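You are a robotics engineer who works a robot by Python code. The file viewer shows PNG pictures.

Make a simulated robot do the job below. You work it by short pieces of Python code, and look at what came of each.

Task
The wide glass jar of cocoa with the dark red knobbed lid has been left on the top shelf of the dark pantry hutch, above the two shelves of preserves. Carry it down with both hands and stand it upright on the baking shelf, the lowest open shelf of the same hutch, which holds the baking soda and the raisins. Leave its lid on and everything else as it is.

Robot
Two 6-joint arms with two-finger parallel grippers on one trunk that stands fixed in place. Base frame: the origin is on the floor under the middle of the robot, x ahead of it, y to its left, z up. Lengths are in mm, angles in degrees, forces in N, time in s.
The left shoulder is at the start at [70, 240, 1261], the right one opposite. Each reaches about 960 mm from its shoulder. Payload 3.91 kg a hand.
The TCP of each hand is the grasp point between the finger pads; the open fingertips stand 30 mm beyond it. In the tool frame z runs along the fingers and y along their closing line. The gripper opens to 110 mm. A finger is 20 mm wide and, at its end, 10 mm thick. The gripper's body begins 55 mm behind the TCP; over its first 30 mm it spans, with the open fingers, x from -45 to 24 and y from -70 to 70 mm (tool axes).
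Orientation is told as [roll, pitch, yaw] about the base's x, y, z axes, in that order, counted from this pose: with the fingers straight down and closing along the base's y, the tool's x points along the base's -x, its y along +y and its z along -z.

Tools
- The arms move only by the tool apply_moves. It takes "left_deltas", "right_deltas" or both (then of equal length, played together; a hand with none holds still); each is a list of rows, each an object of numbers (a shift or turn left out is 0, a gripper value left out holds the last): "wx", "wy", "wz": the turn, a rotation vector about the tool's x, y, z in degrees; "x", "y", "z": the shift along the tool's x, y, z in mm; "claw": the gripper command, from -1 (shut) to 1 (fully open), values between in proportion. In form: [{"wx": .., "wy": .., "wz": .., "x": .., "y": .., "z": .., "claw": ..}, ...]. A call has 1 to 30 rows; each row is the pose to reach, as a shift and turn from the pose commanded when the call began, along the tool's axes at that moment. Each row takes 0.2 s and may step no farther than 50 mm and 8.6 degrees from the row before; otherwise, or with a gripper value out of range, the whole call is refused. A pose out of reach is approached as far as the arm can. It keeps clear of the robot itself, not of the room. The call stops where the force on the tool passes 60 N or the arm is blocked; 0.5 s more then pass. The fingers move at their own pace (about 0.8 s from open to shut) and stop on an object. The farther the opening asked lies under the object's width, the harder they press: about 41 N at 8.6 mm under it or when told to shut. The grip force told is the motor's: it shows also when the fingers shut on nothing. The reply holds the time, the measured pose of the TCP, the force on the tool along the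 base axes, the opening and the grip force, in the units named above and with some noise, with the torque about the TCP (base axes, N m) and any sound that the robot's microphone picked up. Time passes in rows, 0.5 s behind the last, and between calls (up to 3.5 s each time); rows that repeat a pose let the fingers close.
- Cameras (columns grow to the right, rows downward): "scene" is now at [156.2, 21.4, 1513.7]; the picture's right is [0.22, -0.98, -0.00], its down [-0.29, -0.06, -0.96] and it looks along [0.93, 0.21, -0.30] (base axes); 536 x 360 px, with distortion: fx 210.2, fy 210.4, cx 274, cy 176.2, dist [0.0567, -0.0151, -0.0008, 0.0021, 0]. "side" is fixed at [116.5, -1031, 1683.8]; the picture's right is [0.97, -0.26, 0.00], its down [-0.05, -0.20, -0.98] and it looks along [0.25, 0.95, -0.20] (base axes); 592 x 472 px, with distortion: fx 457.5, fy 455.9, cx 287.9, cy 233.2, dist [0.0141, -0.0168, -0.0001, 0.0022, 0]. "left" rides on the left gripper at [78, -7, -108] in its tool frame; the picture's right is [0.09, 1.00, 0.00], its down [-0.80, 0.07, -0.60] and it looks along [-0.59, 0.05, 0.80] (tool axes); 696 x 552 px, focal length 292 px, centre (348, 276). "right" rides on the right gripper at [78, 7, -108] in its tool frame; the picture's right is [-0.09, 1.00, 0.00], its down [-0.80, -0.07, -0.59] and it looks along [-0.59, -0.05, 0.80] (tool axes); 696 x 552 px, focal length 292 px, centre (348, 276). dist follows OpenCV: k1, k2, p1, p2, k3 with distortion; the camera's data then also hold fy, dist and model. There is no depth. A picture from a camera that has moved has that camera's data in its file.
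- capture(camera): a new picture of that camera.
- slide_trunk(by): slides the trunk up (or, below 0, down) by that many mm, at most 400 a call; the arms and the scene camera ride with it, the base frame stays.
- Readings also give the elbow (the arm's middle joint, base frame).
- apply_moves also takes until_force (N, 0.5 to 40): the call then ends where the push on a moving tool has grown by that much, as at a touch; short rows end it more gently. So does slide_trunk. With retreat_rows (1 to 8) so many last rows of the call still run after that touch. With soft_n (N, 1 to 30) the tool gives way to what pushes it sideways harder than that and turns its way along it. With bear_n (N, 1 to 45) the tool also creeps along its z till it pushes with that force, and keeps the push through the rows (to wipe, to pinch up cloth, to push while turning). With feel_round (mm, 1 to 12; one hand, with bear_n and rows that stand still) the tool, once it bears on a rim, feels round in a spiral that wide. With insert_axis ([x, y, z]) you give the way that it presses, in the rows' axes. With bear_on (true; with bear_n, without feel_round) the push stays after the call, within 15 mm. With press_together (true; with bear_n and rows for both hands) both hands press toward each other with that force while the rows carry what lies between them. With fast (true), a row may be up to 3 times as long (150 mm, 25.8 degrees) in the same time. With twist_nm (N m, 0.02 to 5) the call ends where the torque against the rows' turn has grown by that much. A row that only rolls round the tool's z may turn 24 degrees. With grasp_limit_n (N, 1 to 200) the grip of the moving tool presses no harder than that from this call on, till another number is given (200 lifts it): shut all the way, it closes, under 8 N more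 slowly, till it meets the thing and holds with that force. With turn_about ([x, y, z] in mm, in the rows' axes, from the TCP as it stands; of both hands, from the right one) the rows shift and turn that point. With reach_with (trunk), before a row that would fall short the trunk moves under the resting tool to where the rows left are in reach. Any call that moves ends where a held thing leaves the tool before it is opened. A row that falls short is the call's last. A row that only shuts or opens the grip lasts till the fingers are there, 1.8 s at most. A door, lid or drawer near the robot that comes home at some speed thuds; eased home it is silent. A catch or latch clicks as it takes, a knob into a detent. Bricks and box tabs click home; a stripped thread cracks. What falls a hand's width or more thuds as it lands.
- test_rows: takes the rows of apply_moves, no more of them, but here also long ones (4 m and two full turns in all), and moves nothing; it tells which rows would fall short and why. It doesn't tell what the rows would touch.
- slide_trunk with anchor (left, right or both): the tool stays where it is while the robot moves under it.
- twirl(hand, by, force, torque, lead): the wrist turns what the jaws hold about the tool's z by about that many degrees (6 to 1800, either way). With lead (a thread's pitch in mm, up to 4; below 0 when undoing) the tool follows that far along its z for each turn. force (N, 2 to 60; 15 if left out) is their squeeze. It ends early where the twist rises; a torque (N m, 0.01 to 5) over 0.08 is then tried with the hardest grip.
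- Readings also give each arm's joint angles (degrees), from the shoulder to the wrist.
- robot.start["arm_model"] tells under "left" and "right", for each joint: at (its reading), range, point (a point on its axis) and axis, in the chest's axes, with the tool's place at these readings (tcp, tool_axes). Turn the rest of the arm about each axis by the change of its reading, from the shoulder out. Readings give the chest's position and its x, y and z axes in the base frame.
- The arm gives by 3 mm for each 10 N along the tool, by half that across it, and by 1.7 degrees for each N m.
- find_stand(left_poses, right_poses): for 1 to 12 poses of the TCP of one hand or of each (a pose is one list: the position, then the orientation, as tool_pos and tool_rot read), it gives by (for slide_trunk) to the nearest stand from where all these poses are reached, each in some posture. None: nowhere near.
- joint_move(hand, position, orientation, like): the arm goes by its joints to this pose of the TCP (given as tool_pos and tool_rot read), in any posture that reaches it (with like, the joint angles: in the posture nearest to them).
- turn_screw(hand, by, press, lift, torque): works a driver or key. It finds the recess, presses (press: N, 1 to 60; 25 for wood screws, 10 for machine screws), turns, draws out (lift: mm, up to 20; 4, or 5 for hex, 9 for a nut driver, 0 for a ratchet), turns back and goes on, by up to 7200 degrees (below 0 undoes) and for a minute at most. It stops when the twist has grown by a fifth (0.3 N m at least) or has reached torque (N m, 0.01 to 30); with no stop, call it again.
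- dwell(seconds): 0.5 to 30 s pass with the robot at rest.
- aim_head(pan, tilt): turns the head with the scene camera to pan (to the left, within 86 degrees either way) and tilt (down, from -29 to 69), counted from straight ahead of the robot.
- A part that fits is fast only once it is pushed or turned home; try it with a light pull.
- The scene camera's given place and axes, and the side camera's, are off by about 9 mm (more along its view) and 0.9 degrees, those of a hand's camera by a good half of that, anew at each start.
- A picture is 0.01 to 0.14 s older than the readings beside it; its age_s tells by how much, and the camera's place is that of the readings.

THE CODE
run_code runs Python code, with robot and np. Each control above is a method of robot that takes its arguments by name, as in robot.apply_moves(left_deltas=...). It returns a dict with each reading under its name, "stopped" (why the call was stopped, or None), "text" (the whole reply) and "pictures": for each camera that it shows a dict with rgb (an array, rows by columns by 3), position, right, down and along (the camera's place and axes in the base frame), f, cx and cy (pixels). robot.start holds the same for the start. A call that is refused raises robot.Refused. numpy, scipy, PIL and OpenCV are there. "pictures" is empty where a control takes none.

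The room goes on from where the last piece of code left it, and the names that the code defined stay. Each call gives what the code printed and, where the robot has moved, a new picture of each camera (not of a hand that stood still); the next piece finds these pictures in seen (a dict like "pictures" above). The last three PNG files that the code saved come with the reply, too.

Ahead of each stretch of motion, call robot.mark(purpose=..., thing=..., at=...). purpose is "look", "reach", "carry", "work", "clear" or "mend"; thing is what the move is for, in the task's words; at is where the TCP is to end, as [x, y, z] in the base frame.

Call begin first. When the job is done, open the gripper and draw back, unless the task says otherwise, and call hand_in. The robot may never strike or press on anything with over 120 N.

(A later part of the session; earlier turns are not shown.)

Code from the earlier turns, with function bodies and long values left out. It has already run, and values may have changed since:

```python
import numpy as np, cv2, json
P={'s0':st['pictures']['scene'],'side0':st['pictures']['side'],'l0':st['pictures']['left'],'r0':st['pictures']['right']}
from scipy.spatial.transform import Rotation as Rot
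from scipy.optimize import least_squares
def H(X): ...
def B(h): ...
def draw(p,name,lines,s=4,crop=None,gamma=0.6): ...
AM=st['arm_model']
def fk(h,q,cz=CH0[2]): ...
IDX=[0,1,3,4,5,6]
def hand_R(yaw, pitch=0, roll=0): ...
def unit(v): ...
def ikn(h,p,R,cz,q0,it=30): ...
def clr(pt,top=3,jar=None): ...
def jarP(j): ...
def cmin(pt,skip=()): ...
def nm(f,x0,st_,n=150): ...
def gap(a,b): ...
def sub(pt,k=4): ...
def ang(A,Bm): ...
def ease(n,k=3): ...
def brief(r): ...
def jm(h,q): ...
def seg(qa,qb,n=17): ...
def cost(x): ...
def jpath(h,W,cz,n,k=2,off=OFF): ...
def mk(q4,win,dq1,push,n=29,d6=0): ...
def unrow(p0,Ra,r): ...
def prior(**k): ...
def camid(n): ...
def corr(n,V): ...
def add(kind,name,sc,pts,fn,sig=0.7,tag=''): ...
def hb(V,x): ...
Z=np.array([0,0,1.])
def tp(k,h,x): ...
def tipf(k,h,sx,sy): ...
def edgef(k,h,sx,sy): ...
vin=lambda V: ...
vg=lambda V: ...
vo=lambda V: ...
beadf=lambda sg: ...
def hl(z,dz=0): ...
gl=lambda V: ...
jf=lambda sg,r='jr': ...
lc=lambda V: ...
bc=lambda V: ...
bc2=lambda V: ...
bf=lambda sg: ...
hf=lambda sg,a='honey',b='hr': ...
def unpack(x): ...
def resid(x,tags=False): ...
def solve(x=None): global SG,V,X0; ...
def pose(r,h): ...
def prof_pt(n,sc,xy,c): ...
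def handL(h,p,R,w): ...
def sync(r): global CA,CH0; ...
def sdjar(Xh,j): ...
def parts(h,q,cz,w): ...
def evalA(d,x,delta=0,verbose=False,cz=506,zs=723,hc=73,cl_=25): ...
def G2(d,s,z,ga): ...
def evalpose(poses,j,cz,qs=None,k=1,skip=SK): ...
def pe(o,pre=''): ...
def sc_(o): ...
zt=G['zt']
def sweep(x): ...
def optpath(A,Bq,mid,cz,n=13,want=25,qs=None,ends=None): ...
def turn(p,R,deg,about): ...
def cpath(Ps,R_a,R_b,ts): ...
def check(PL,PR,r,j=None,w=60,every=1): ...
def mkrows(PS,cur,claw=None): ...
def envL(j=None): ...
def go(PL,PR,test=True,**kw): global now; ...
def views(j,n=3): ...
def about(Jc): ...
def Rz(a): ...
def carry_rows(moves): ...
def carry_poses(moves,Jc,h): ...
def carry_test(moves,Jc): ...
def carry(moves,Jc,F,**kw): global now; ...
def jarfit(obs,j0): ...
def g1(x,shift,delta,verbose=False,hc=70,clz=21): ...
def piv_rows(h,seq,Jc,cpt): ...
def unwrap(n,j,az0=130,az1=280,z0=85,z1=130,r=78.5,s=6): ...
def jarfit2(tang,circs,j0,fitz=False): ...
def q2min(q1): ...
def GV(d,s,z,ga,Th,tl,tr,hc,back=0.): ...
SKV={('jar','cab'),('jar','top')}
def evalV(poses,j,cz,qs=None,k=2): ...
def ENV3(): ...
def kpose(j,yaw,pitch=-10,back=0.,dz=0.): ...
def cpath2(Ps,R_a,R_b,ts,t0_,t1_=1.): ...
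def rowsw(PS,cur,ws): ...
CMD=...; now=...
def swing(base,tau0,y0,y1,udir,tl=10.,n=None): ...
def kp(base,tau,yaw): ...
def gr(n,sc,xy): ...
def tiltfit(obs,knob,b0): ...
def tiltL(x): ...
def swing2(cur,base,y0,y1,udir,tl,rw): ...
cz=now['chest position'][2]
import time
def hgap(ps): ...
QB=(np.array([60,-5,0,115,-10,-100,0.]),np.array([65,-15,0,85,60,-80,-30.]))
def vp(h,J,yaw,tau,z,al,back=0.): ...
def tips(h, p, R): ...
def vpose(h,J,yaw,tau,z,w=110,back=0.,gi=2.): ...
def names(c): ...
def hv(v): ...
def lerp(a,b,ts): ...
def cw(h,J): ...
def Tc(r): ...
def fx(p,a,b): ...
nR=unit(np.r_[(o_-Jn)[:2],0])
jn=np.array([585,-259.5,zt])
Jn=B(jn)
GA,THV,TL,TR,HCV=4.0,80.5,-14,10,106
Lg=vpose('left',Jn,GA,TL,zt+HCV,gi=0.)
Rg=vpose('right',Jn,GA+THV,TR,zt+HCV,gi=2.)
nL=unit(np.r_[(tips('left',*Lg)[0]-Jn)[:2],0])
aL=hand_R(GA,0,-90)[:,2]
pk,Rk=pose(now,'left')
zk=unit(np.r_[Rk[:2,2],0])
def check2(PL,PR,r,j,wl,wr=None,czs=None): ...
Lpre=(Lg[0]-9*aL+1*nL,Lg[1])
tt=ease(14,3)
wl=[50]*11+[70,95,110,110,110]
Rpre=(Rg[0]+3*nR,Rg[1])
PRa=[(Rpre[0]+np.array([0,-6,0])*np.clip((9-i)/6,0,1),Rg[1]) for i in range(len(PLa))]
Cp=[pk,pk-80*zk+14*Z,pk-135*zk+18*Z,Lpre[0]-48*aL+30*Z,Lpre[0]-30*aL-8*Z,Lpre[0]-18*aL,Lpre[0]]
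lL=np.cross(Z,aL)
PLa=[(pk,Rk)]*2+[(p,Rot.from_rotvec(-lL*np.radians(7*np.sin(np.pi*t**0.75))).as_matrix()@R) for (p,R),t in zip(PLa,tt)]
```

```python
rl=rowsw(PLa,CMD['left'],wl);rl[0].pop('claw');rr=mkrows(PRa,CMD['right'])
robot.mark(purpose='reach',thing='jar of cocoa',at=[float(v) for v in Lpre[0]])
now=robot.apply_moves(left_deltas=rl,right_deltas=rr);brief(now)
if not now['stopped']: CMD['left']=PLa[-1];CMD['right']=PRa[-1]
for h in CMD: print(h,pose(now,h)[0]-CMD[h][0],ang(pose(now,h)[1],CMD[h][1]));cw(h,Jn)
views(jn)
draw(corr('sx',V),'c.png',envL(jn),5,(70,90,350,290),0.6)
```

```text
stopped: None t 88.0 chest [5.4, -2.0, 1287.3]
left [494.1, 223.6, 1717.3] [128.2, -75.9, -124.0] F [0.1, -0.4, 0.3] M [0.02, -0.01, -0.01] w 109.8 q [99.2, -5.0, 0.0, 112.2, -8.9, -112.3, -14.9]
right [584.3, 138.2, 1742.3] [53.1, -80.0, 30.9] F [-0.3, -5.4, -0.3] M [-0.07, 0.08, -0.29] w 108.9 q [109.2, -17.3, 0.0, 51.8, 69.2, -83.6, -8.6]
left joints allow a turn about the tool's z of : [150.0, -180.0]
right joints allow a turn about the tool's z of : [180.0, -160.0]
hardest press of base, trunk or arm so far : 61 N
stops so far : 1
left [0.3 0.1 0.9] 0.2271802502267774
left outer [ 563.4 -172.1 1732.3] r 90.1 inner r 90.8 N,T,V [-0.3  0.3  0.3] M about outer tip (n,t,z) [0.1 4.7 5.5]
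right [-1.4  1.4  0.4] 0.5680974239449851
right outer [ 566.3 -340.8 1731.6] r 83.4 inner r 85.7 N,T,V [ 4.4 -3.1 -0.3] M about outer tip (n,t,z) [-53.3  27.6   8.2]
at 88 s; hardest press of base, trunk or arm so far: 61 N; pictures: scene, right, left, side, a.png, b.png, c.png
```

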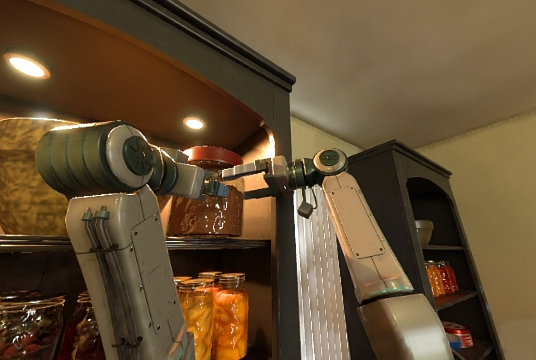

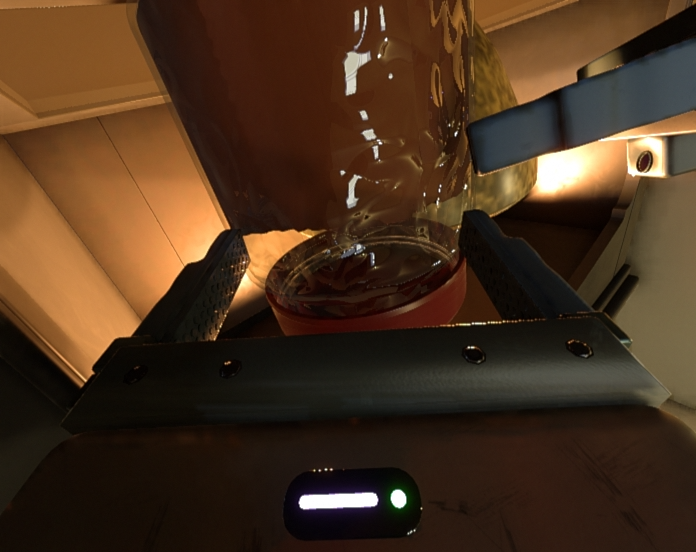

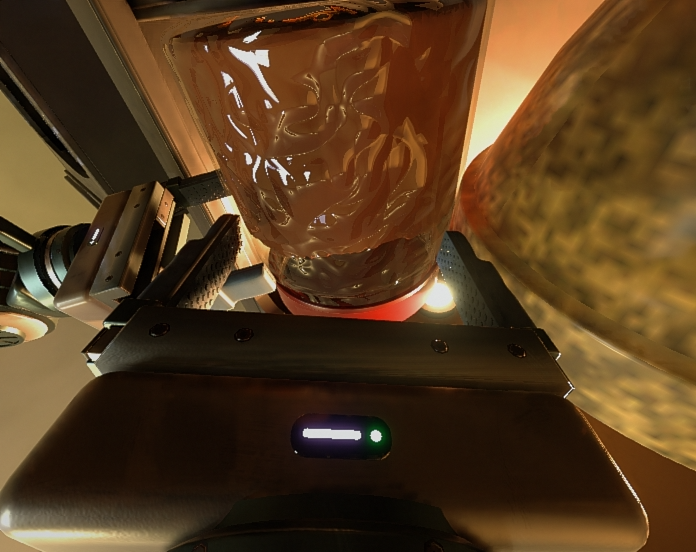

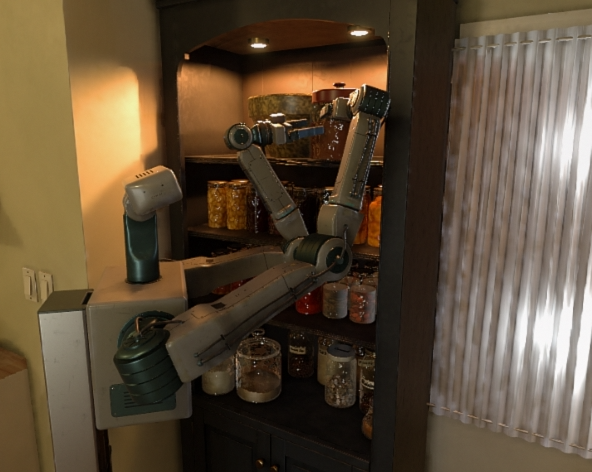

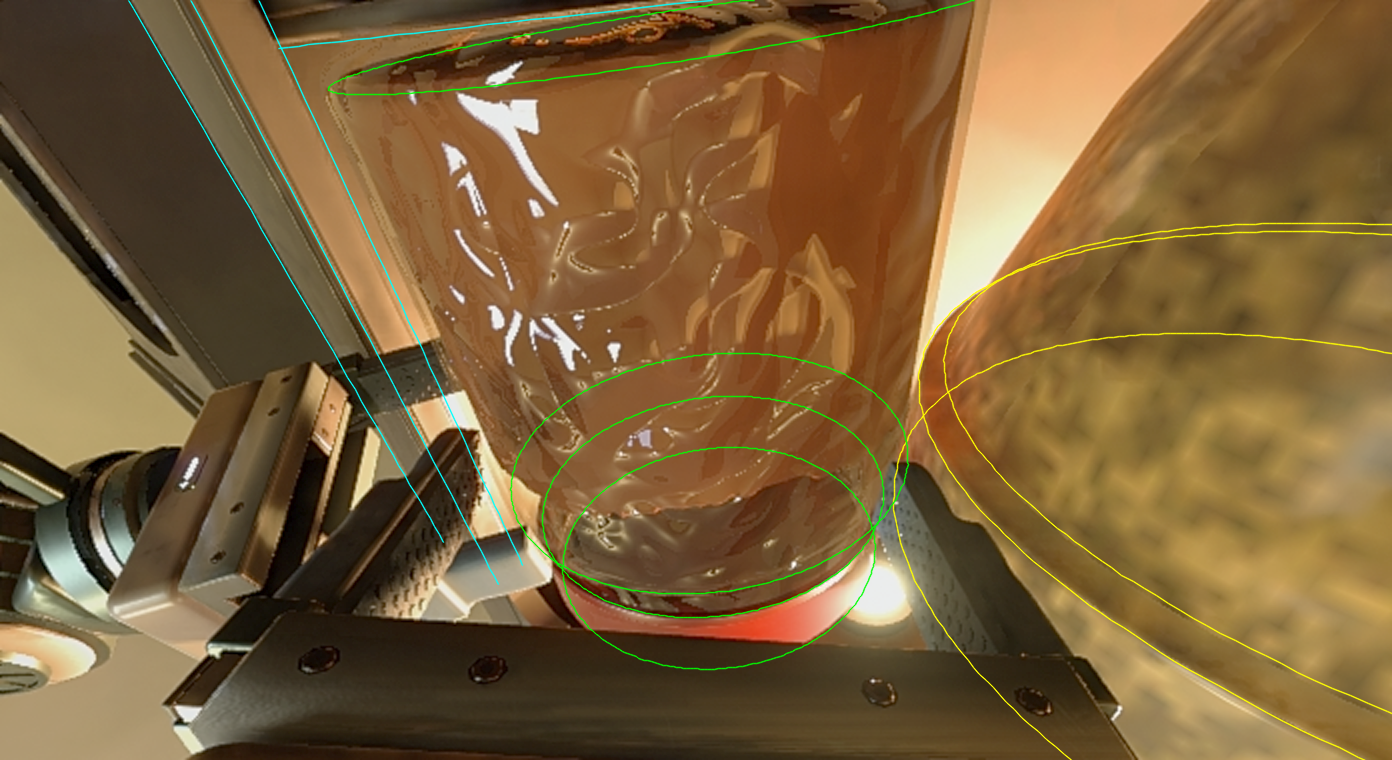

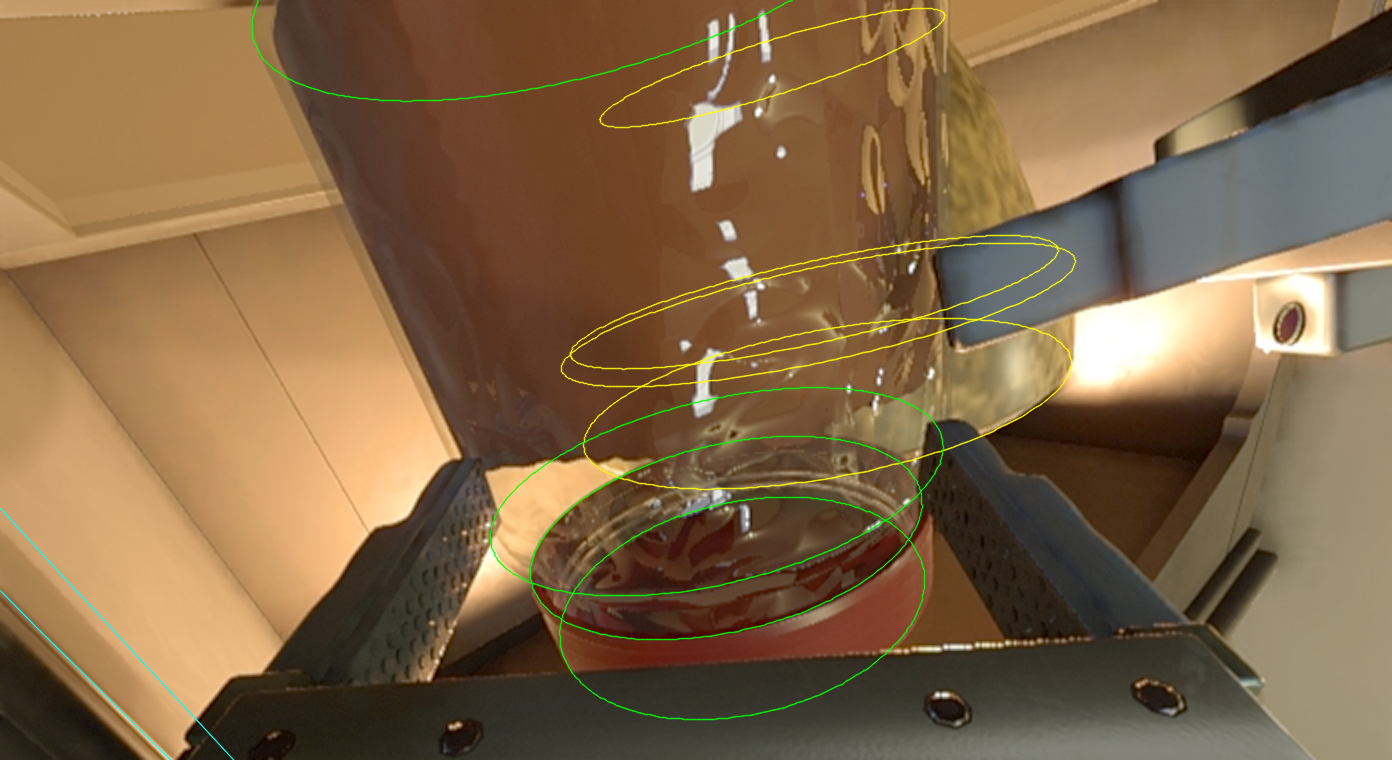

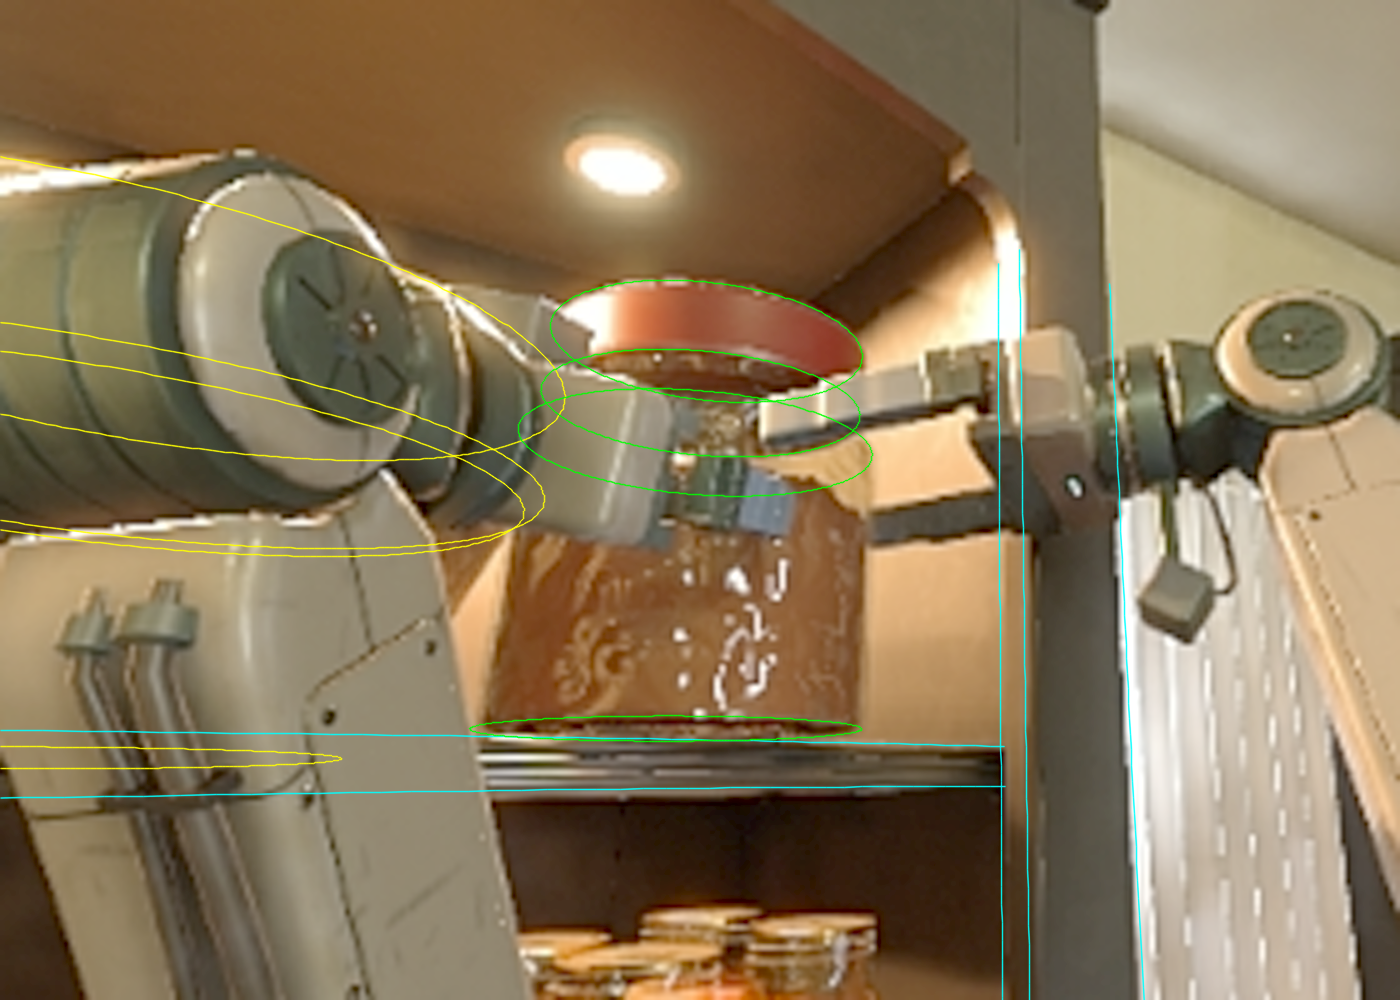

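```python
def GG(d,s,z,ga): 
    J=B([d,s,z]);return vpose('left',J,ga,TL,z+HCV,gi=0.),vpose('right',J,ga+THV,TR,z+HCV,gi=2.)
QT=(np.array(now['left_joint angles']),np.array(now['right_joint angles']))
def sweep(d,s,dz,ga,cz=1287):
    (pl,Rl),(pr,Rr)=GG(d,s,cz+dz,ga);a,e1=ikn('left',pl,Rl,cz,QT[0]);b,e2=ikn('right',pr,Rr,cz,QT[1])
    out=[]
    for h,q in(('left',a),('right',b)):
        X=H(np.concatenate(list(sub(parts(h,q,cz,110),2).values())))
        c1=549-X[:,0];c2=np.hypot(np.maximum(528-X[:,0],0),np.maximum(np.maximum(X[:,1]+413.5,-492-X[:,1]),0));out.append(min(c1.min(),c2.min()))
    return a,b,e1+e2,out+[549-82-d],jm('left',a),jm('right',b)
t0=time.time()
for d_ in(540,490,440,420):
    def f(x):
        a,b,e,c,ml,mr=sweep(d_,*x);return -min(ml.min(),mr.min(),(b[3]-15)/3)+5*e+(0.3*max(0,25-min(c[:2])) if d_<450 else 0.5*max(0,15-c[1]) if d_<500 else 0)
    x=nm(f,[-260,350,4],[15,20,3],150);a,b,e,c,ml,mr=sweep(d_,*x);print(d_,x,a,b,round(e,1),np.round(c),ml.min().round(1),mr.min().round(1))
print(time.time()-t0); print(AM['left']['range'],AM['right']['range'])
```

```text
540 [-569.6  323.6  -46.3] [ 93.5  -6.2   0.   71.9  43.5 -70.2 -21.1] [102.9  -6.2   0.   67.1  28.7 -86.5   4.3] 0.0 [-66.  37. -73.] 16.8 16.8
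490 [-515.2  394.8  -45.9] [101.6  -6.2   0.   74.4  41.1 -77.5 -13. ] [112.4  -6.2   0.   65.5  29.4 -93.    8.9] 0.0 [-16.  87. -23.] 16.8 16.8
440 [-294.7  517.8   -9.2] [ 126.   -11.2    0.    81.1   -0.1 -107.9   -4.6] [135.6  -5.9   0.   34.6  67.7 -88.4   0.2] 0.0 [ 96. 122.  27.] 7.1 14.0
420 [-277.4  536.6  -25.6] [ 128.4   -2.2    0.    78.4   25.2 -105.2    1.3] [138.5  -9.2   0.   44.4  49.5 -92.5  14.3] 0.0 [ 57. 172.  47.] 9.8 9.8
1.6620781421661377
[[-66.0, 170.0], [-23.0, 147.0], [0.0, 0.0], [2.0, 144.0], [-164.0, 164.0], [-115.0, 115.0], [-172.0, 172.0]] [[-66.0, 170.0], [-23.0, 147.0], [0.0, 0.0], [2.0, 144.0], [-164.0, 164.0], [-115.0, 115.0], [-172.0, 172.0]]
at 88 s; hardest press of base, trunk or arm so far: 61 N; pictures: none, as the robot has not moved
```

```python
def squeezed(ps,Pn=38,Vz=10.5):
    o=[tips(h,*p)[0] for h,p in zip(('left','right'),ps)];u=unit(o[0]-o[1]);out=[]
    for (p,R),c,sg in zip(ps,o,(1,-1)):
        F=sg*Pn*u-Vz*Z;M=np.cross(c-p,F)/1000;out.append((p-0.42*F,Rot.from_rotvec(-np.radians(2.2)*M).as_matrix()@R))
    return out
def ev(ps,cs,j,cz,qs,k=3):
    a,e1=ikn('left',*ps[0],cz,qs[0]);b,e2=ikn('right',*ps[1],cz,qs[1]);a2,e3=ikn('left',*cs[0],cz,a);b2,e4=ikn('right',*cs[1],cz,b)
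    cl=cmin(sub(parts('left',a,cz,110),k),SKV);cr=cmin(sub(parts('right',b,cz,110),k),SKV);cj=cmin({'jar':jarP(j)},SKV)
    ms=np.array([jm('left',a).min(),jm('left',a2).min(),jm('right',b).min(),jm('right',b2).min()])
    return dict(a=a,b=b,e=e1+e2+e3+e4,c=(cl,cr,cj),m=min(ms.min(),(b2[3]-15)/3),ms=ms,a2=a2,b2=b2)
def evG(d,s,z,ga,cz,qs):
    ps=GG(d,s,z,ga);return ev(ps,squeezed(ps),np.array([d,s,z]),cz,qs)
for d_,s_,z_,g_ in((585,-259.5,0,4),(570,-265,14,3),(540,-270,20,0),(510,-280,25,-3),(480,-290,30,-7),(450,-300,30,-10),(430,-310,30,-12)):
    o=evG(d_,s_,zt+z_,g_,cz,QT);pe(o,f'{d_,s_,z_,g_} {o["ms"]}')
print()
for d_,s_,z_,g_ in((430,-310,150,-12),(430,-330,100,-12),(440,-320,50,-10),(470,-305,30,-6),(510,-285,20,-1),(540,-268,15,4),(570,-252,0,7),(585,-245,0,8)):
    o=evG(d_,s_,723+z_,g_,506,QB);pe(o,f'{d_,s_,z_,g_} {o["ms"]}')
```

```text
(585, -259.5, 0, 4) [4.3 5.6 6.2 5.5] [  98.4   -5.8    0.   111.2   -9.6 -110.7  -15.1] [108.9 -16.8   0.   52.   69.9 -84.   -8.8] 0.0 [(12, 'elbow', 'sh3'), (13, 'body', 'stileR'), (6, 'jar', 'bowl')] jm 4.3
(570, -265, 14, 3) [3.9 5.2 7.4 6.7] [ 100.6   -7.4    0.   109.5  -10.2 -111.1  -15. ] [110.2 -15.6   0.   52.7  69.9 -84.8  -6.9] 0.0 [(25, 'elbow', 'sh3'), (24, 'fing', 'stileR'), (19, 'jar', 'bowl')] jm 3.9
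(540, -270, 20, 0) [1.5 2.9 8.5 7.8] [ 102.5   -9.4    0.   109.9   -9.3 -113.5  -14.2] [109.  -14.5   0.   60.6  67.4 -87.5  -0.5] 0.0 [(41, 'elbow', 'sh3'), (45, 'fing', 'stileR'), (42, 'jar', 'bowl')] jm 1.5
(510, -280, 25, -3) [-0.   1.5 10.3  9.5] [ 104.   -12.     0.   109.9   -9.  -115.   -13.3] [108.4 -12.7   0.   66.8  65.9 -90.3   4.7] 0.0 [(61, 'elbow', 'sh3'), (61, 'fing', 'stileR'), (53, 'jar', 'stileR')] jm -0.0
(480, -290, 30, -7) [-1.4  0.4 12.  11.2] [ 105.5  -13.7    0.   109.8   -6.5 -116.4  -11.3] [108.5 -11.    0.   72.6  63.7 -93.3  10.1] 0.0 [(75, 'elbow', 'sh3'), (84, 'fing', 'stileR'), (51, 'jar', 'stileR')] jm -1.4
(450, -300, 30, -10) [-2.4 -0.6 14.1 13.2] [ 106.3  -16.5    0.   110.2   -6.3 -117.4  -10.3] [108.3  -8.9   0.   77.8  63.  -96.3  14.5] 0.0 [(90, '', ''), (90, '', ''), (56, 'jar', 'stileR')] jm -2.4
(430, -310, 30, -12) [-2.5 -0.6 15.8 14.9] [ 106.6  -18.7    0.   110.1   -6.6 -117.5   -9.8] [108.4  -7.2   0.   80.6  63.1 -98.2  16.9] 0.0 [(90, '', ''), (90, '', ''), (61, 'jar', 'stileR')] jm -2.5

(430, -310, 150, -12) [-2.6 -0.7 15.8 14.9] [ 106.4  -18.8    0.   110.4   -6.7 -117.6   -9.9] [108.2  -7.2   0.   80.9  63.1 -98.2  17. ] 0.0 [(79, 'elbow', 'cab'), (90, '', ''), (43, 'jar', 'sh2')] jm -2.6
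(430, -330, 100, -12) [-2.  -0.7 15.7 15.8] [  98.2  -25.     0.   117.   -13.7 -115.7  -15.5] [100.8  -6.1   0.   88.7  64.  -99.3  17. ] 0.0 [(90, '', ''), (90, '', ''), (47, 'jar', 'stileR')] jm -2.0
(440, -320, 50, -10) [-6.2 -4.3 14.6 13.5] [  91.2  -29.2    0.   125.   -20.3 -115.6  -22.5] [ 93.7  -8.4   0.   95.6  63.7 -99.7  16.4] 0.0 [(90, '', ''), (90, '', ''), (47, 'jar', 'stileR')] jm -6.2
(470, -305, 30, -6) [-4.5 -2.4 11.2 10.1] [  88.1  -27.5    0.   127.7  -22.4 -114.7  -25.1] [ 90.6 -11.8   0.   93.6  63.6 -97.8  11.7] 0.0 [(90, '', ''), (86, 'fing', 'stileR'), (42, 'jar', 'stileR')] jm -4.5
(510, -285, 20, -1) [0.5 1.1 7.4 6.4] [  86.2  -22.5    0.   128.7  -22.1 -113.8  -25.3] [ 89.5 -15.6   0.   87.5  64.  -94.9   5. ] 0.0 [(90, '', ''), (54, 'fing', 'stileR'), (48, 'jar', 'honey')] jm 0.5
(540, -268, 15, 4) [3.  2.6 5.1 4.2] [  85.   -19.9    0.   128.8  -24.2 -112.   -26.2] [ 89.8 -17.9   0.   80.6  66.4 -92.3  -1. ] 0.0 [(72, 'elbow', 'cab'), (38, 'fing', 'stileR'), (36, 'jar', 'honey')] jm 2.6
(570, -252, 0, 7) [3.8 3.7 2.5 1.6] [  82.4  -15.     0.   130.1  -22.  -111.2  -24.9] [ 88.9 -20.5   0.   75.9  66.5 -90.5  -6.2] 0.0 [(40, 'elbow', 'cab'), (21, 'body', 'stileR'), (30, 'jar', 'honey')] jm 1.6
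(585, -245, 0, 8) [3.9 4.1 1.5 0.7] [  82.1  -11.6    0.   129.7  -19.5 -111.1  -23. ] [ 89.7 -21.5   0.   72.6  66.7 -89.2  -8.5] 0.0 [(19, 'elbow', 'cab'), (18, 'body', 'stileR'), (28, 'jar', 'honey')] jm 0.7
at 88 s; hardest press of base, trunk or arm so far: 61 N; pictures: none, as the robot has not moved
```

```python
KT,KR=0.42,2.2
def FM(h): return np.array(now.get(h+'_mean force',now[h+'_force']),float),np.array(now[h+'_moment'],float)
def want(ps,J,Pn,W=0.,Ni=0.):
    (oL,iL),(oR,iR)=tips('left',*ps[0]),tips('right',*ps[1]);u=unit(np.r_[(oL-oR)[:2],0]);ni=unit(np.r_[(iL-J)[:2],0]);Fi=Ni*ni
    FL=Pn*u-W/2*Z-Fi/2;FR=-Pn*u-W/2*Z-Fi/2
    return {'left':(FL+Fi,(np.cross(oL-ps[0][0],FL)+np.cross(iL-ps[0][0],Fi))/1000),'right':(FR,np.cross(oR-ps[1][0],FR)/1000)}
def newcmd(h,target,FMw):
    p,R=pose(now,h);F,M=FM(h);pc,Rcm=CMD[h]
    return pc+(target[0]-p)-KT*(FMw[0]-F),Rot.from_rotvec(-np.radians(KR)*(FMw[1]-M)).as_matrix()@target[1]@R.T@Rcm
LOG=[]
def rep(J):
    for h in CMD: cw(h,J)
    oL,oR=tips('left',*pose(now,'left'))[0],tips('right',*pose(now,'right'))[0]
    print('span',np.linalg.norm(oL-oR).round(1),'mid',H((oL+oR)/2),'sumF',FM('left')[0]+FM('right')[0])
    LOG.append(dict(now=now,cmd=dict(CMD)))
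rep(Jn)
tg=(Lg,pose(now,'right'));Wn=want(tg,Jn,18,0,1)
CL,CR=newcmd('left',tg[0],Wn['left']),newcmd('right',tg[1],Wn['right'])
print(CL[0]-CMD['left'][0],ang(CL[1],CMD['left'][1]),CR[0]-CMD['right'][0],ang(CR[1],CMD['right'][1]))
W1=want(tg,Jn,5,0,0);CL1=newcmd('left',tg[0],W1['left'])
PLs=lerp(CMD['left'],CL1,[0.4,0.75,1])+lerp(CL1,CL,[0.35,0.7,1,1,1]);PRs=[CMD['right']]*3+lerp(CMD['right'],CR,[0.35,0.7,1,1,1])
robot.mark(purpose='work',thing='jar of cocoa',at=[float(v) for v in Lg[0]])
go(PLs,PRs);rep(Jn);views(jn)
```

```text
left outer [ 563.4 -172.1 1732.3] r 90.1 inner r 90.8 N,T,V [-0.3  0.3  0.3] M about outer tip (n,t,z) [0.1 4.7 5.5]
right outer [ 566.3 -340.8 1731.6] r 83.4 inner r 85.7 N,T,V [ 4.4 -3.1 -0.3] M about outer tip (n,t,z) [-53.3  27.6   8.2]
span 168.8 mid [ 564.8 -256.4 1731.9] sumF [-0.2 -5.8  0. ]
[14.9 -5.5 -0.8] 2.3623899752892403 [-5.5  3.  -0.1] 1.6744750589292545
stopped: None t 89.6 chest [5.5, -1.5, 1287.3]
left [503.6, 220.9, 1716.8] [129.0, -76.3, -125.7] F [-9.3, 8.0, -2.9] M [-0.3, -0.21, 0.72] w 109.8 q [98.4, -5.0, 0.0, 111.4, -8.1, -110.8, -14.0]
right [583.8, 138.0, 1742.3] [55.4, -80.2, 29.2] F [11.2, -11.4, 4.5] M [0.11, -0.26, -0.95] w 110.0 q [108.9, -17.2, 0.0, 52.2, 69.6, -83.4, -8.5]
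left_mean force : [-9.64, 7.65, -2.13]
right_mean force : [11.07, -11.25, 4.38]
left joints allow a turn about the tool's z of : [150.0, -180.0]
right joints allow a turn about the tool's z of : [180.0, -160.0]
hardest press of base, trunk or arm so far : 61 N
stops so far : 1
left measured - planned [-5.1  2.9  1.2] 1.8
right measured - planned [ 3.6 -1.8  0.5] 1.7
left outer [ 568.6 -181.6 1731.3] r 79.7 inner r 86.9 N,T,V [12.2 -1.7 -2.9] M about outer tip (n,t,z) [-60.2 139.6   4.7]
right outer [ 566.1 -340.  1731.8] r 82.6 inner r 86.9 N,T,V [15.6  3.5  4.5] M about outer tip (n,t,z) [-30.4 161.4 -36.1]
span 158.4 mid [ 567.3 -260.8 1731.5] sumF [ 1.4 -3.6  2.2]
at 90 s; hardest press of base, trunk or arm so far: 61 N; pictures: scene, left, side, a.png, b.png
```

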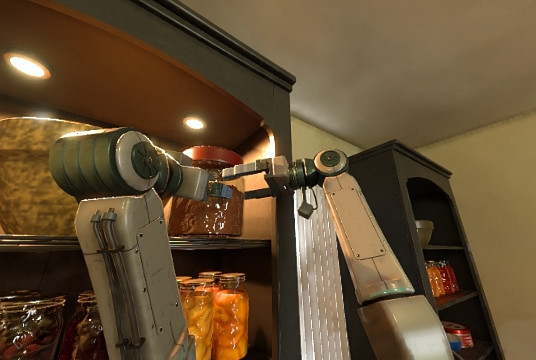

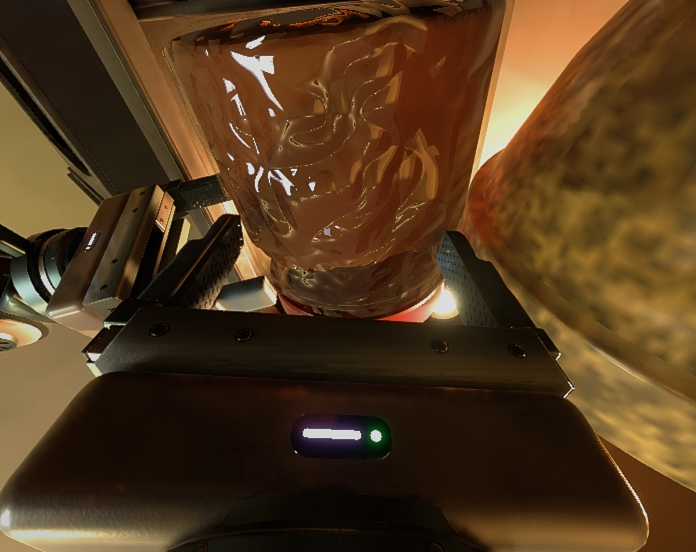

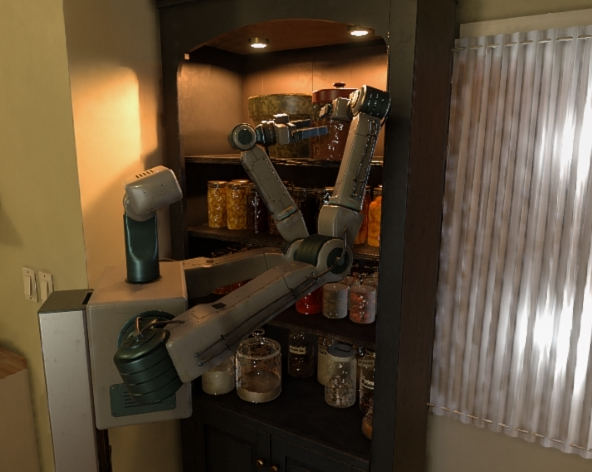

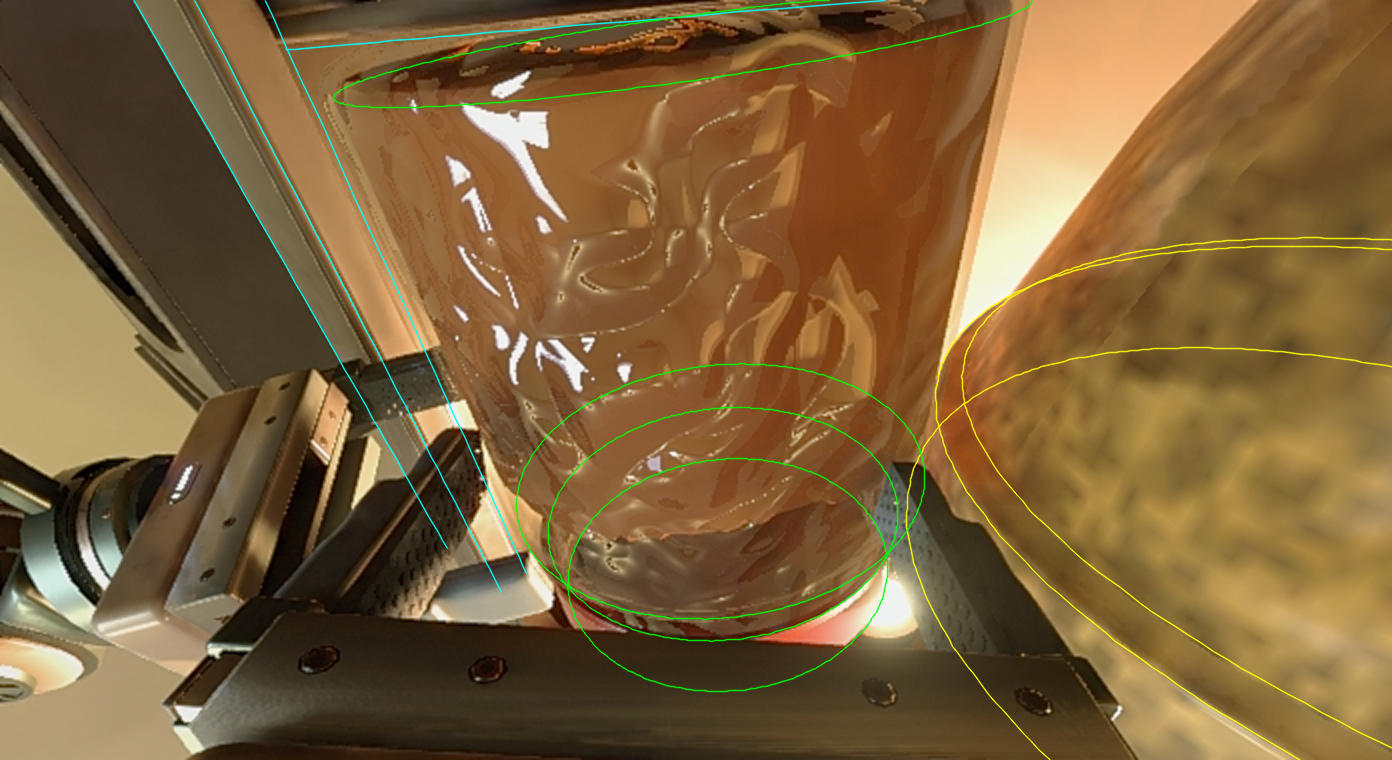

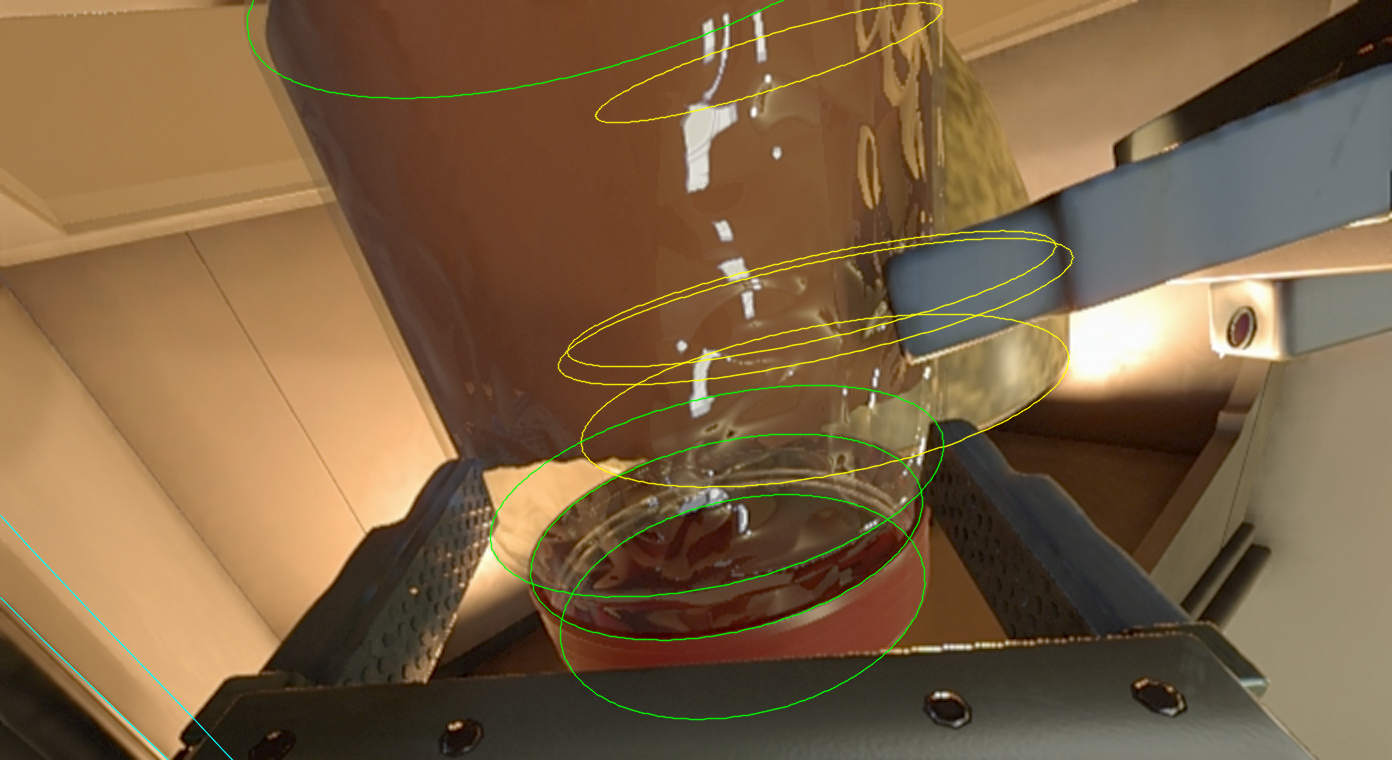

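```python
def Cmat(h,q,cz,x):
    a,R,pts,axs=fk(h,np.array(q,float),cz);Jm=np.r_[np.cross(axs[IDX],a-pts[IDX]).T/1000,axs[IDX].T]   # m/rad
    Cj=Jm@np.diag(np.radians([x[0],x[0],x[1],x[2],x[2],x[2]]))@Jm.T
    C=np.zeros((6,6));C[:3,:3]=R@np.diag([.15,.15,.3])@R.T*x[3]/1000;C[3:,3:]=np.eye(3)*np.radians(1.7)*x[4]
    return np.diag([1000]*3+[180/np.pi]*3)@(Cj+C)      # mm,deg per N,Nm
def offs(e,h):
    r=e['now'];p,R=pose(r,h);return np.r_[p-e['cmd'][h][0],np.degrees(Rot.from_matrix(R@e['cmd'][h][1].T).as_rotvec())],np.r_[r.get(h+'_mean force',r[h+'_force']),r[h+'_moment']]
def cfit(pairs,x0):
    def res(x,pr=False):
        out=[]
        for e0,e1 in pairs:
            for h in CMD:
                d0,w0=offs(e0,h);d1,w1=offs(e1,h);r=e1['now'];fl=np.r_[fx(pose(r,h)[0],Tc(e0['now']),Tc(r)),0,0,0]
                pd=Cmat(h,r[h+'_joint angles'],r['chest position'][2],x)@(w1-w0)
                if pr: print(h,np.round(d1-d0-fl,2).tolist(),np.round(pd,2).tolist())
                out+=list((d1-d0-fl-pd)/[.5,.5,.5,.15,.15,.15])
        return out+list((x-x0)/[.05,.1,.5,.5,.5])
    s=least_squares(res,x0,bounds=(0,10));res(s.x,True);return s.x
XC=cfit([(LOG[0],LOG[1])],np.array([.01,.02,.1,1,1]));print(XC.tolist())
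```

```text
left [-5.51, 2.15, 0.38, -0.83, -0.33, 1.37] [-5.29, 2.51, -0.06, -0.55, -0.59, 1.25]
right [4.9, -3.91, 0.18, 0.3, -0.44, -1.03] [4.5, -3.99, 0.57, 0.33, -0.38, -1.27]
[0.021547281504212125, 0.056208102487395536, 0.02816204476024596, 1.1979747551837352, 0.8827990328398877]
at 90 s; hardest press of base, trunk or arm so far: 61 N; pictures: none, as the robot has not moved
```

```python
def newcmd(h,target,FMw,cz1=None):
    p,R=pose(now,h);F,M=FM(h);pc,Rcm=CMD[h];cz0_=now['chest position'][2];cz1=cz1 or cz0_;q0=np.array(now[h+'_joint angles'])
    q1,_=ikn(h,*target,cz1,q0);dx=Cmat(h,q1,cz1,XC)@np.r_[FMw[0],FMw[1]]-Cmat(h,q0,cz0_,XC)@np.r_[F,M]
    er=np.degrees(Rot.from_matrix(R@Rcm.T).as_rotvec())+dx[3:]
    return target[0]-(p-pc)-dx[:3],Rot.from_rotvec(-np.radians(er)).as_matrix()@target[1]
def swingtip(h,ps,deg):
    o=tips(h,*ps)[0];Q=Rz(deg);return o+Q@(ps[0]-o),Q@ps[1]
uu=unit(tips('left',*pose(now,'left'))[0]-tips('right',*pose(now,'right'))[0])
tl_=swingtip('left',pose(now,'left'),2.1);tr_=pose(now,'right')
tg=((tl_[0]-1.2*uu,tl_[1]),(tr_[0]+0.2*uu,tr_[1]));Wn=want(tg,Jn,36,0,2)
CL,CR=newcmd('left',tg[0],Wn['left']),newcmd('right',tg[1],Wn['right'])
print(CL[0]-CMD['left'][0],ang(CL[1],CMD['left'][1]),CR[0]-CMD['right'][0],ang(CR[1],CMD['right'][1]))
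tt=[0.25,0.5,0.75,1,1,1]
go(lerp(CMD['left'],CL,tt),lerp(CMD['right'],CR,tt));rep(Jn);views(jn)
```

```text
[11.8 -7.1 -1.6] 0.828094500443954 [-7.9  7.8  2.8] 2.1755674355279067
stopped: None t 91.0 chest [4.4, 0.2, 1287.0]
left [505.6, 220.8, 1716.0] [130.8, -76.0, -126.0] F [-29.7, 23.1, 0.9] M [-0.34, -0.37, 1.23] w 109.9 q [98.0, -6.3, 0.0, 111.3, -10.7, -109.6, -15.1]
right [584.2, 140.7, 1743.4] [57.4, -79.8, 26.3] F [28.6, -23.8, -1.9] M [-0.04, 0.05, -2.11] w 110.2 q [108.8, -17.3, 0.0, 52.5, 68.8, -83.1, -7.7]
left_mean force : [-29.35, 23.26, 2.41]
right_mean force : [28.26, -24.13, -1.79]
left joints allow a turn about the tool's z of : [150.0, -180.0]
right joints allow a turn about the tool's z of : [180.0, -160.0]
hardest press of base, trunk or arm so far : 61 N
stops so far : 1
left measured - planned [-14.9   9.9   2. ] 3.5
right measured - planned [12.  -6.9 -1.2] 4.6
left outer [ 569.3 -181.5 1730.7] r 79.5 inner r 84.1 N,T,V [37.5 -2.9  0.9] M about outer tip (n,t,z) [  90.6  -47.1 -974.8]
right outer [ 567.9 -339.2 1732.4] r 81.5 inner r 83.7 N,T,V [35.6 11.  -1.9] M about outer tip (n,t,z) [-70.  363.2 -94. ]
span 157.7 mid [ 568.6 -260.3 1731.6] sumF [-1.1 -0.9  0.6]
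at 91 s; hardest press of base, trunk or arm so far: 61 N; pictures: scene, side, a.png, b.png
```

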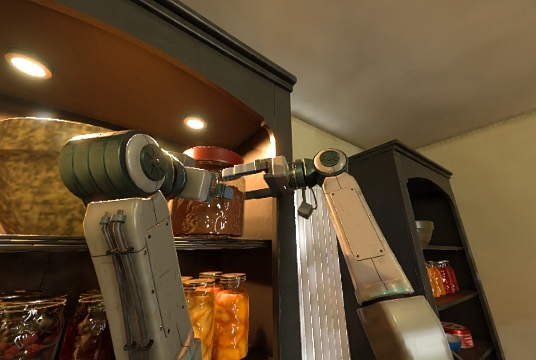

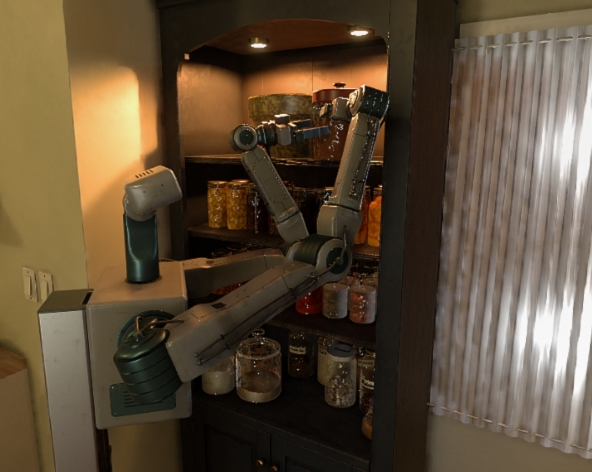

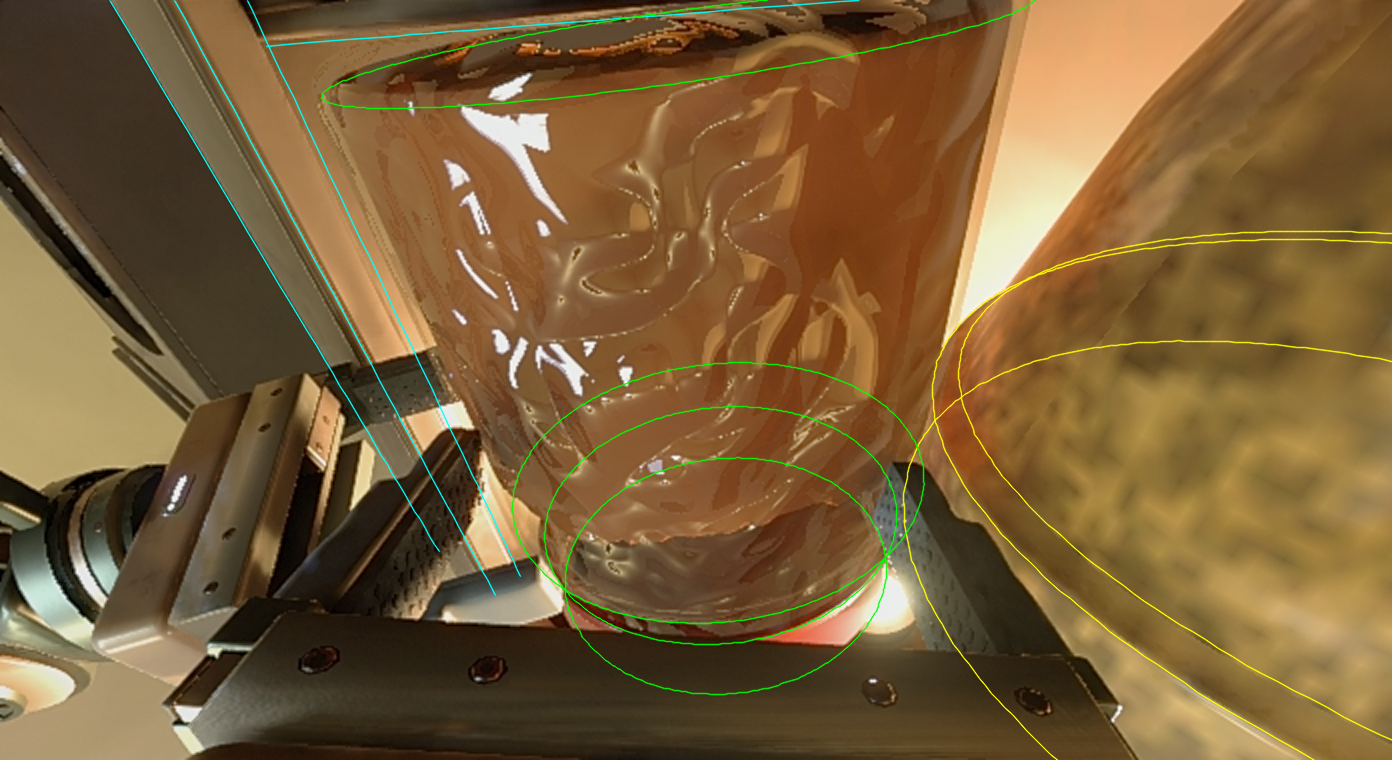

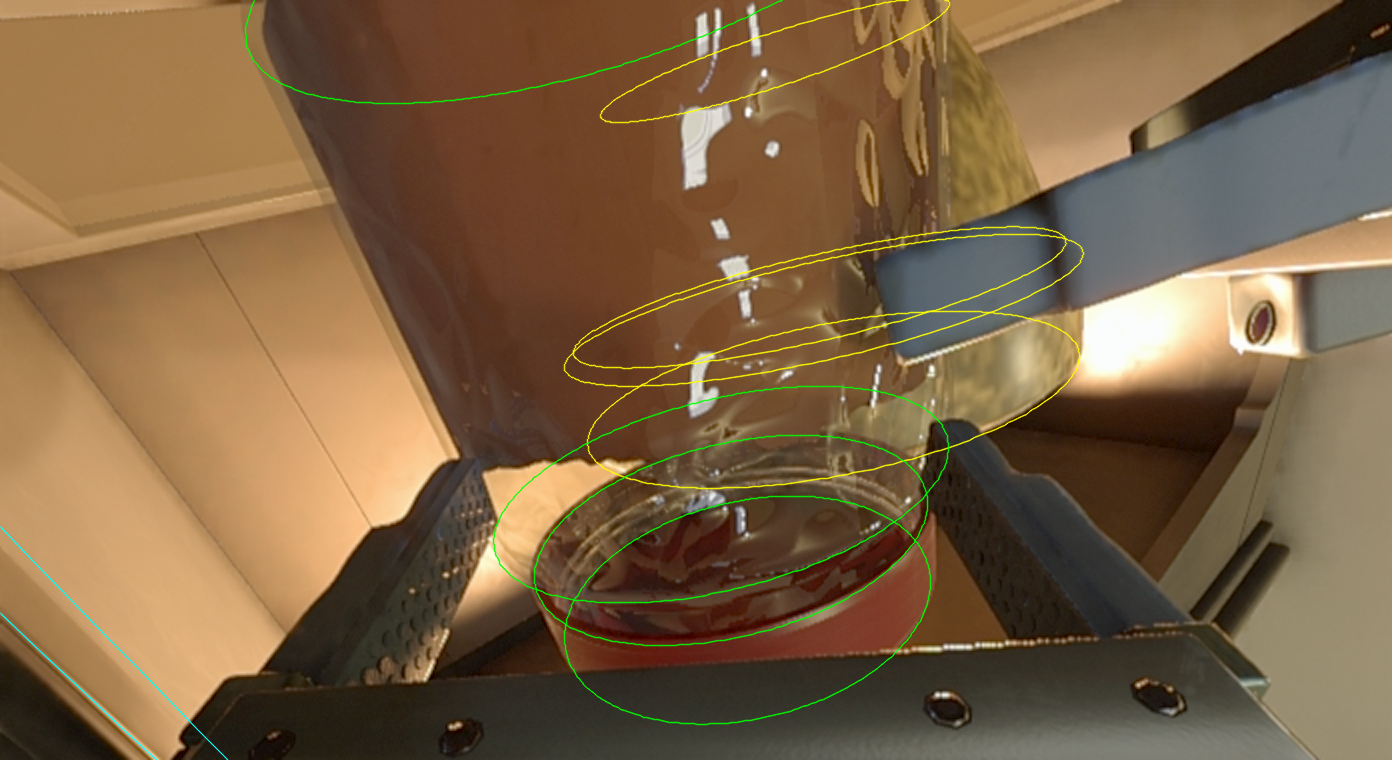

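```python
XC=cfit([(LOG[0],LOG[1]),(LOG[1],LOG[2]),(LOG[0],LOG[2])],np.array([.01,.02,.1,1,1]));print(XC.tolist())
PA={k:P[k] for k in('lx','rx','sx')}
REF={h:pose(now,h) for h in CMD};JREF=Jn.copy()
def at(j,dg):
    J=B(np.array(j,float));return tuple((J+Rz(dg)@(REF[h][0]-JREF),Rz(dg)@REF[h][1]) for h in('left','right'))
j1=jn+[-4,-3,8];tg=at(j1,0);Wn=want(tg,B(j1),37,20,5)
CL,CR=newcmd('left',tg[0],Wn['left']),newcmd('right',tg[1],Wn['right'])
fl=np.array([-3,-1,1.5]);CL=(CL[0]+fl,CL[1]);CR=(CR[0]+fl,CR[1])
print(CL[0]-CMD['left'][0],ang(CL[1],CMD['left'][1]),CR[0]-CMD['right'][0],ang(CR[1],CMD['right'][1]))
tt=[0.15,0.35,0.58,0.8,1,1,1]
robot.mark(purpose='carry',thing='jar of cocoa',at=[float(v) for v in tg[1][0]])
go(lerp(CMD['left'],CL,tt),lerp(CMD['right'],CR,tt));rep(B(j1));views(j1)
draw(corr('sx',V),'c.png',envL(j1),5,(70,90,350,290),0.6)
```

```text
left [-5.51, 2.15, 0.38, -0.83, -0.33, 1.37] [-4.53, 2.79, -0.09, -0.68, -0.54, 1.47]
right [4.9, -3.91, 0.18, 0.3, -0.44, -1.03] [4.66, -3.73, 0.88, 0.42, -0.53, -1.53]
left [-8.52, 4.87, 1.08, -0.3, -1.31, 1.38] [-9.56, 4.94, 2.5, -0.26, -0.92, 1.28]
right [9.62, -7.19, -1.52, -0.48, 0.94, -2.98] [8.99, -6.88, -3.55, -0.37, 0.9, -2.62]
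left [-14.02, 7.02, 1.47, -1.13, -1.63, 2.75] [-14.1, 7.73, 2.41, -0.94, -1.46, 2.75]
right [14.53, -11.11, -1.33, -0.18, 0.5, -4.02] [13.65, -10.61, -2.67, 0.05, 0.37, -4.15]
[0.01959323305876044, 0.03610509783370996, 0.09817332779433866, 1.1067777455172925, 0.957109345306145]
[-5.2 -6.7 13.3] 1.7189433102516163 [-4.4 -6.2 12.6] 1.1151728113406554
stopped: None t 92.4 chest [7.1, 2.3, 1286.3]
left [505.5, 216.7, 1724.7] [132.3, -76.8, -127.7] F [-26.9, 23.9, -10.5] M [-1.37, -0.14, 1.72] w 109.9 q [99.6, -7.2, 0.0, 109.9, -11.9, -109.9, -14.5]
right [582.2, 136.5, 1751.7] [58.4, -79.4, 25.2] F [27.3, -23.3, -10.8] M [-0.41, 0.47, -2.02] w 110.2 q [110.2, -16.7, 0.0, 52.0, 69.4, -83.4, -6.6]
left_mean force : [-26.72, 23.73, -10.53]
right_mean force : [26.4, -24.18, -10.51]
left joints allow a turn about the tool's z of : [150.0, -180.0]
right joints allow a turn about the tool's z of : [180.0, -160.0]
hardest press of base, trunk or arm so far : 61 N
stops so far : 1
left measured - planned [-9.8 12.5 -2.6] 4.8
right measured - planned [14.4 -4.9 -5.4] 4.9
left outer [ 566.6 -184.5 1738.5] r 79.4 inner r 83.4 N,T,V [ 35.7  -4.6 -10.5] M about outer tip (n,t,z) [ 363.1  279.5 -358.9]
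right outer [ 563.4 -340.8 1740.3] r 80.2 inner r 84.1 N,T,V [ 34.3  10.5 -10.8] M about outer tip (n,t,z) [-86.5 183.1 -66.8]
span 156.4 mid [ 565.  -262.6 1739.4] sumF [ -0.3  -0.4 -21. ]
at 92 s; hardest press of base, trunk or arm so far: 61 N; pictures: scene, right, left, side, a.png, b.png, c.png
```

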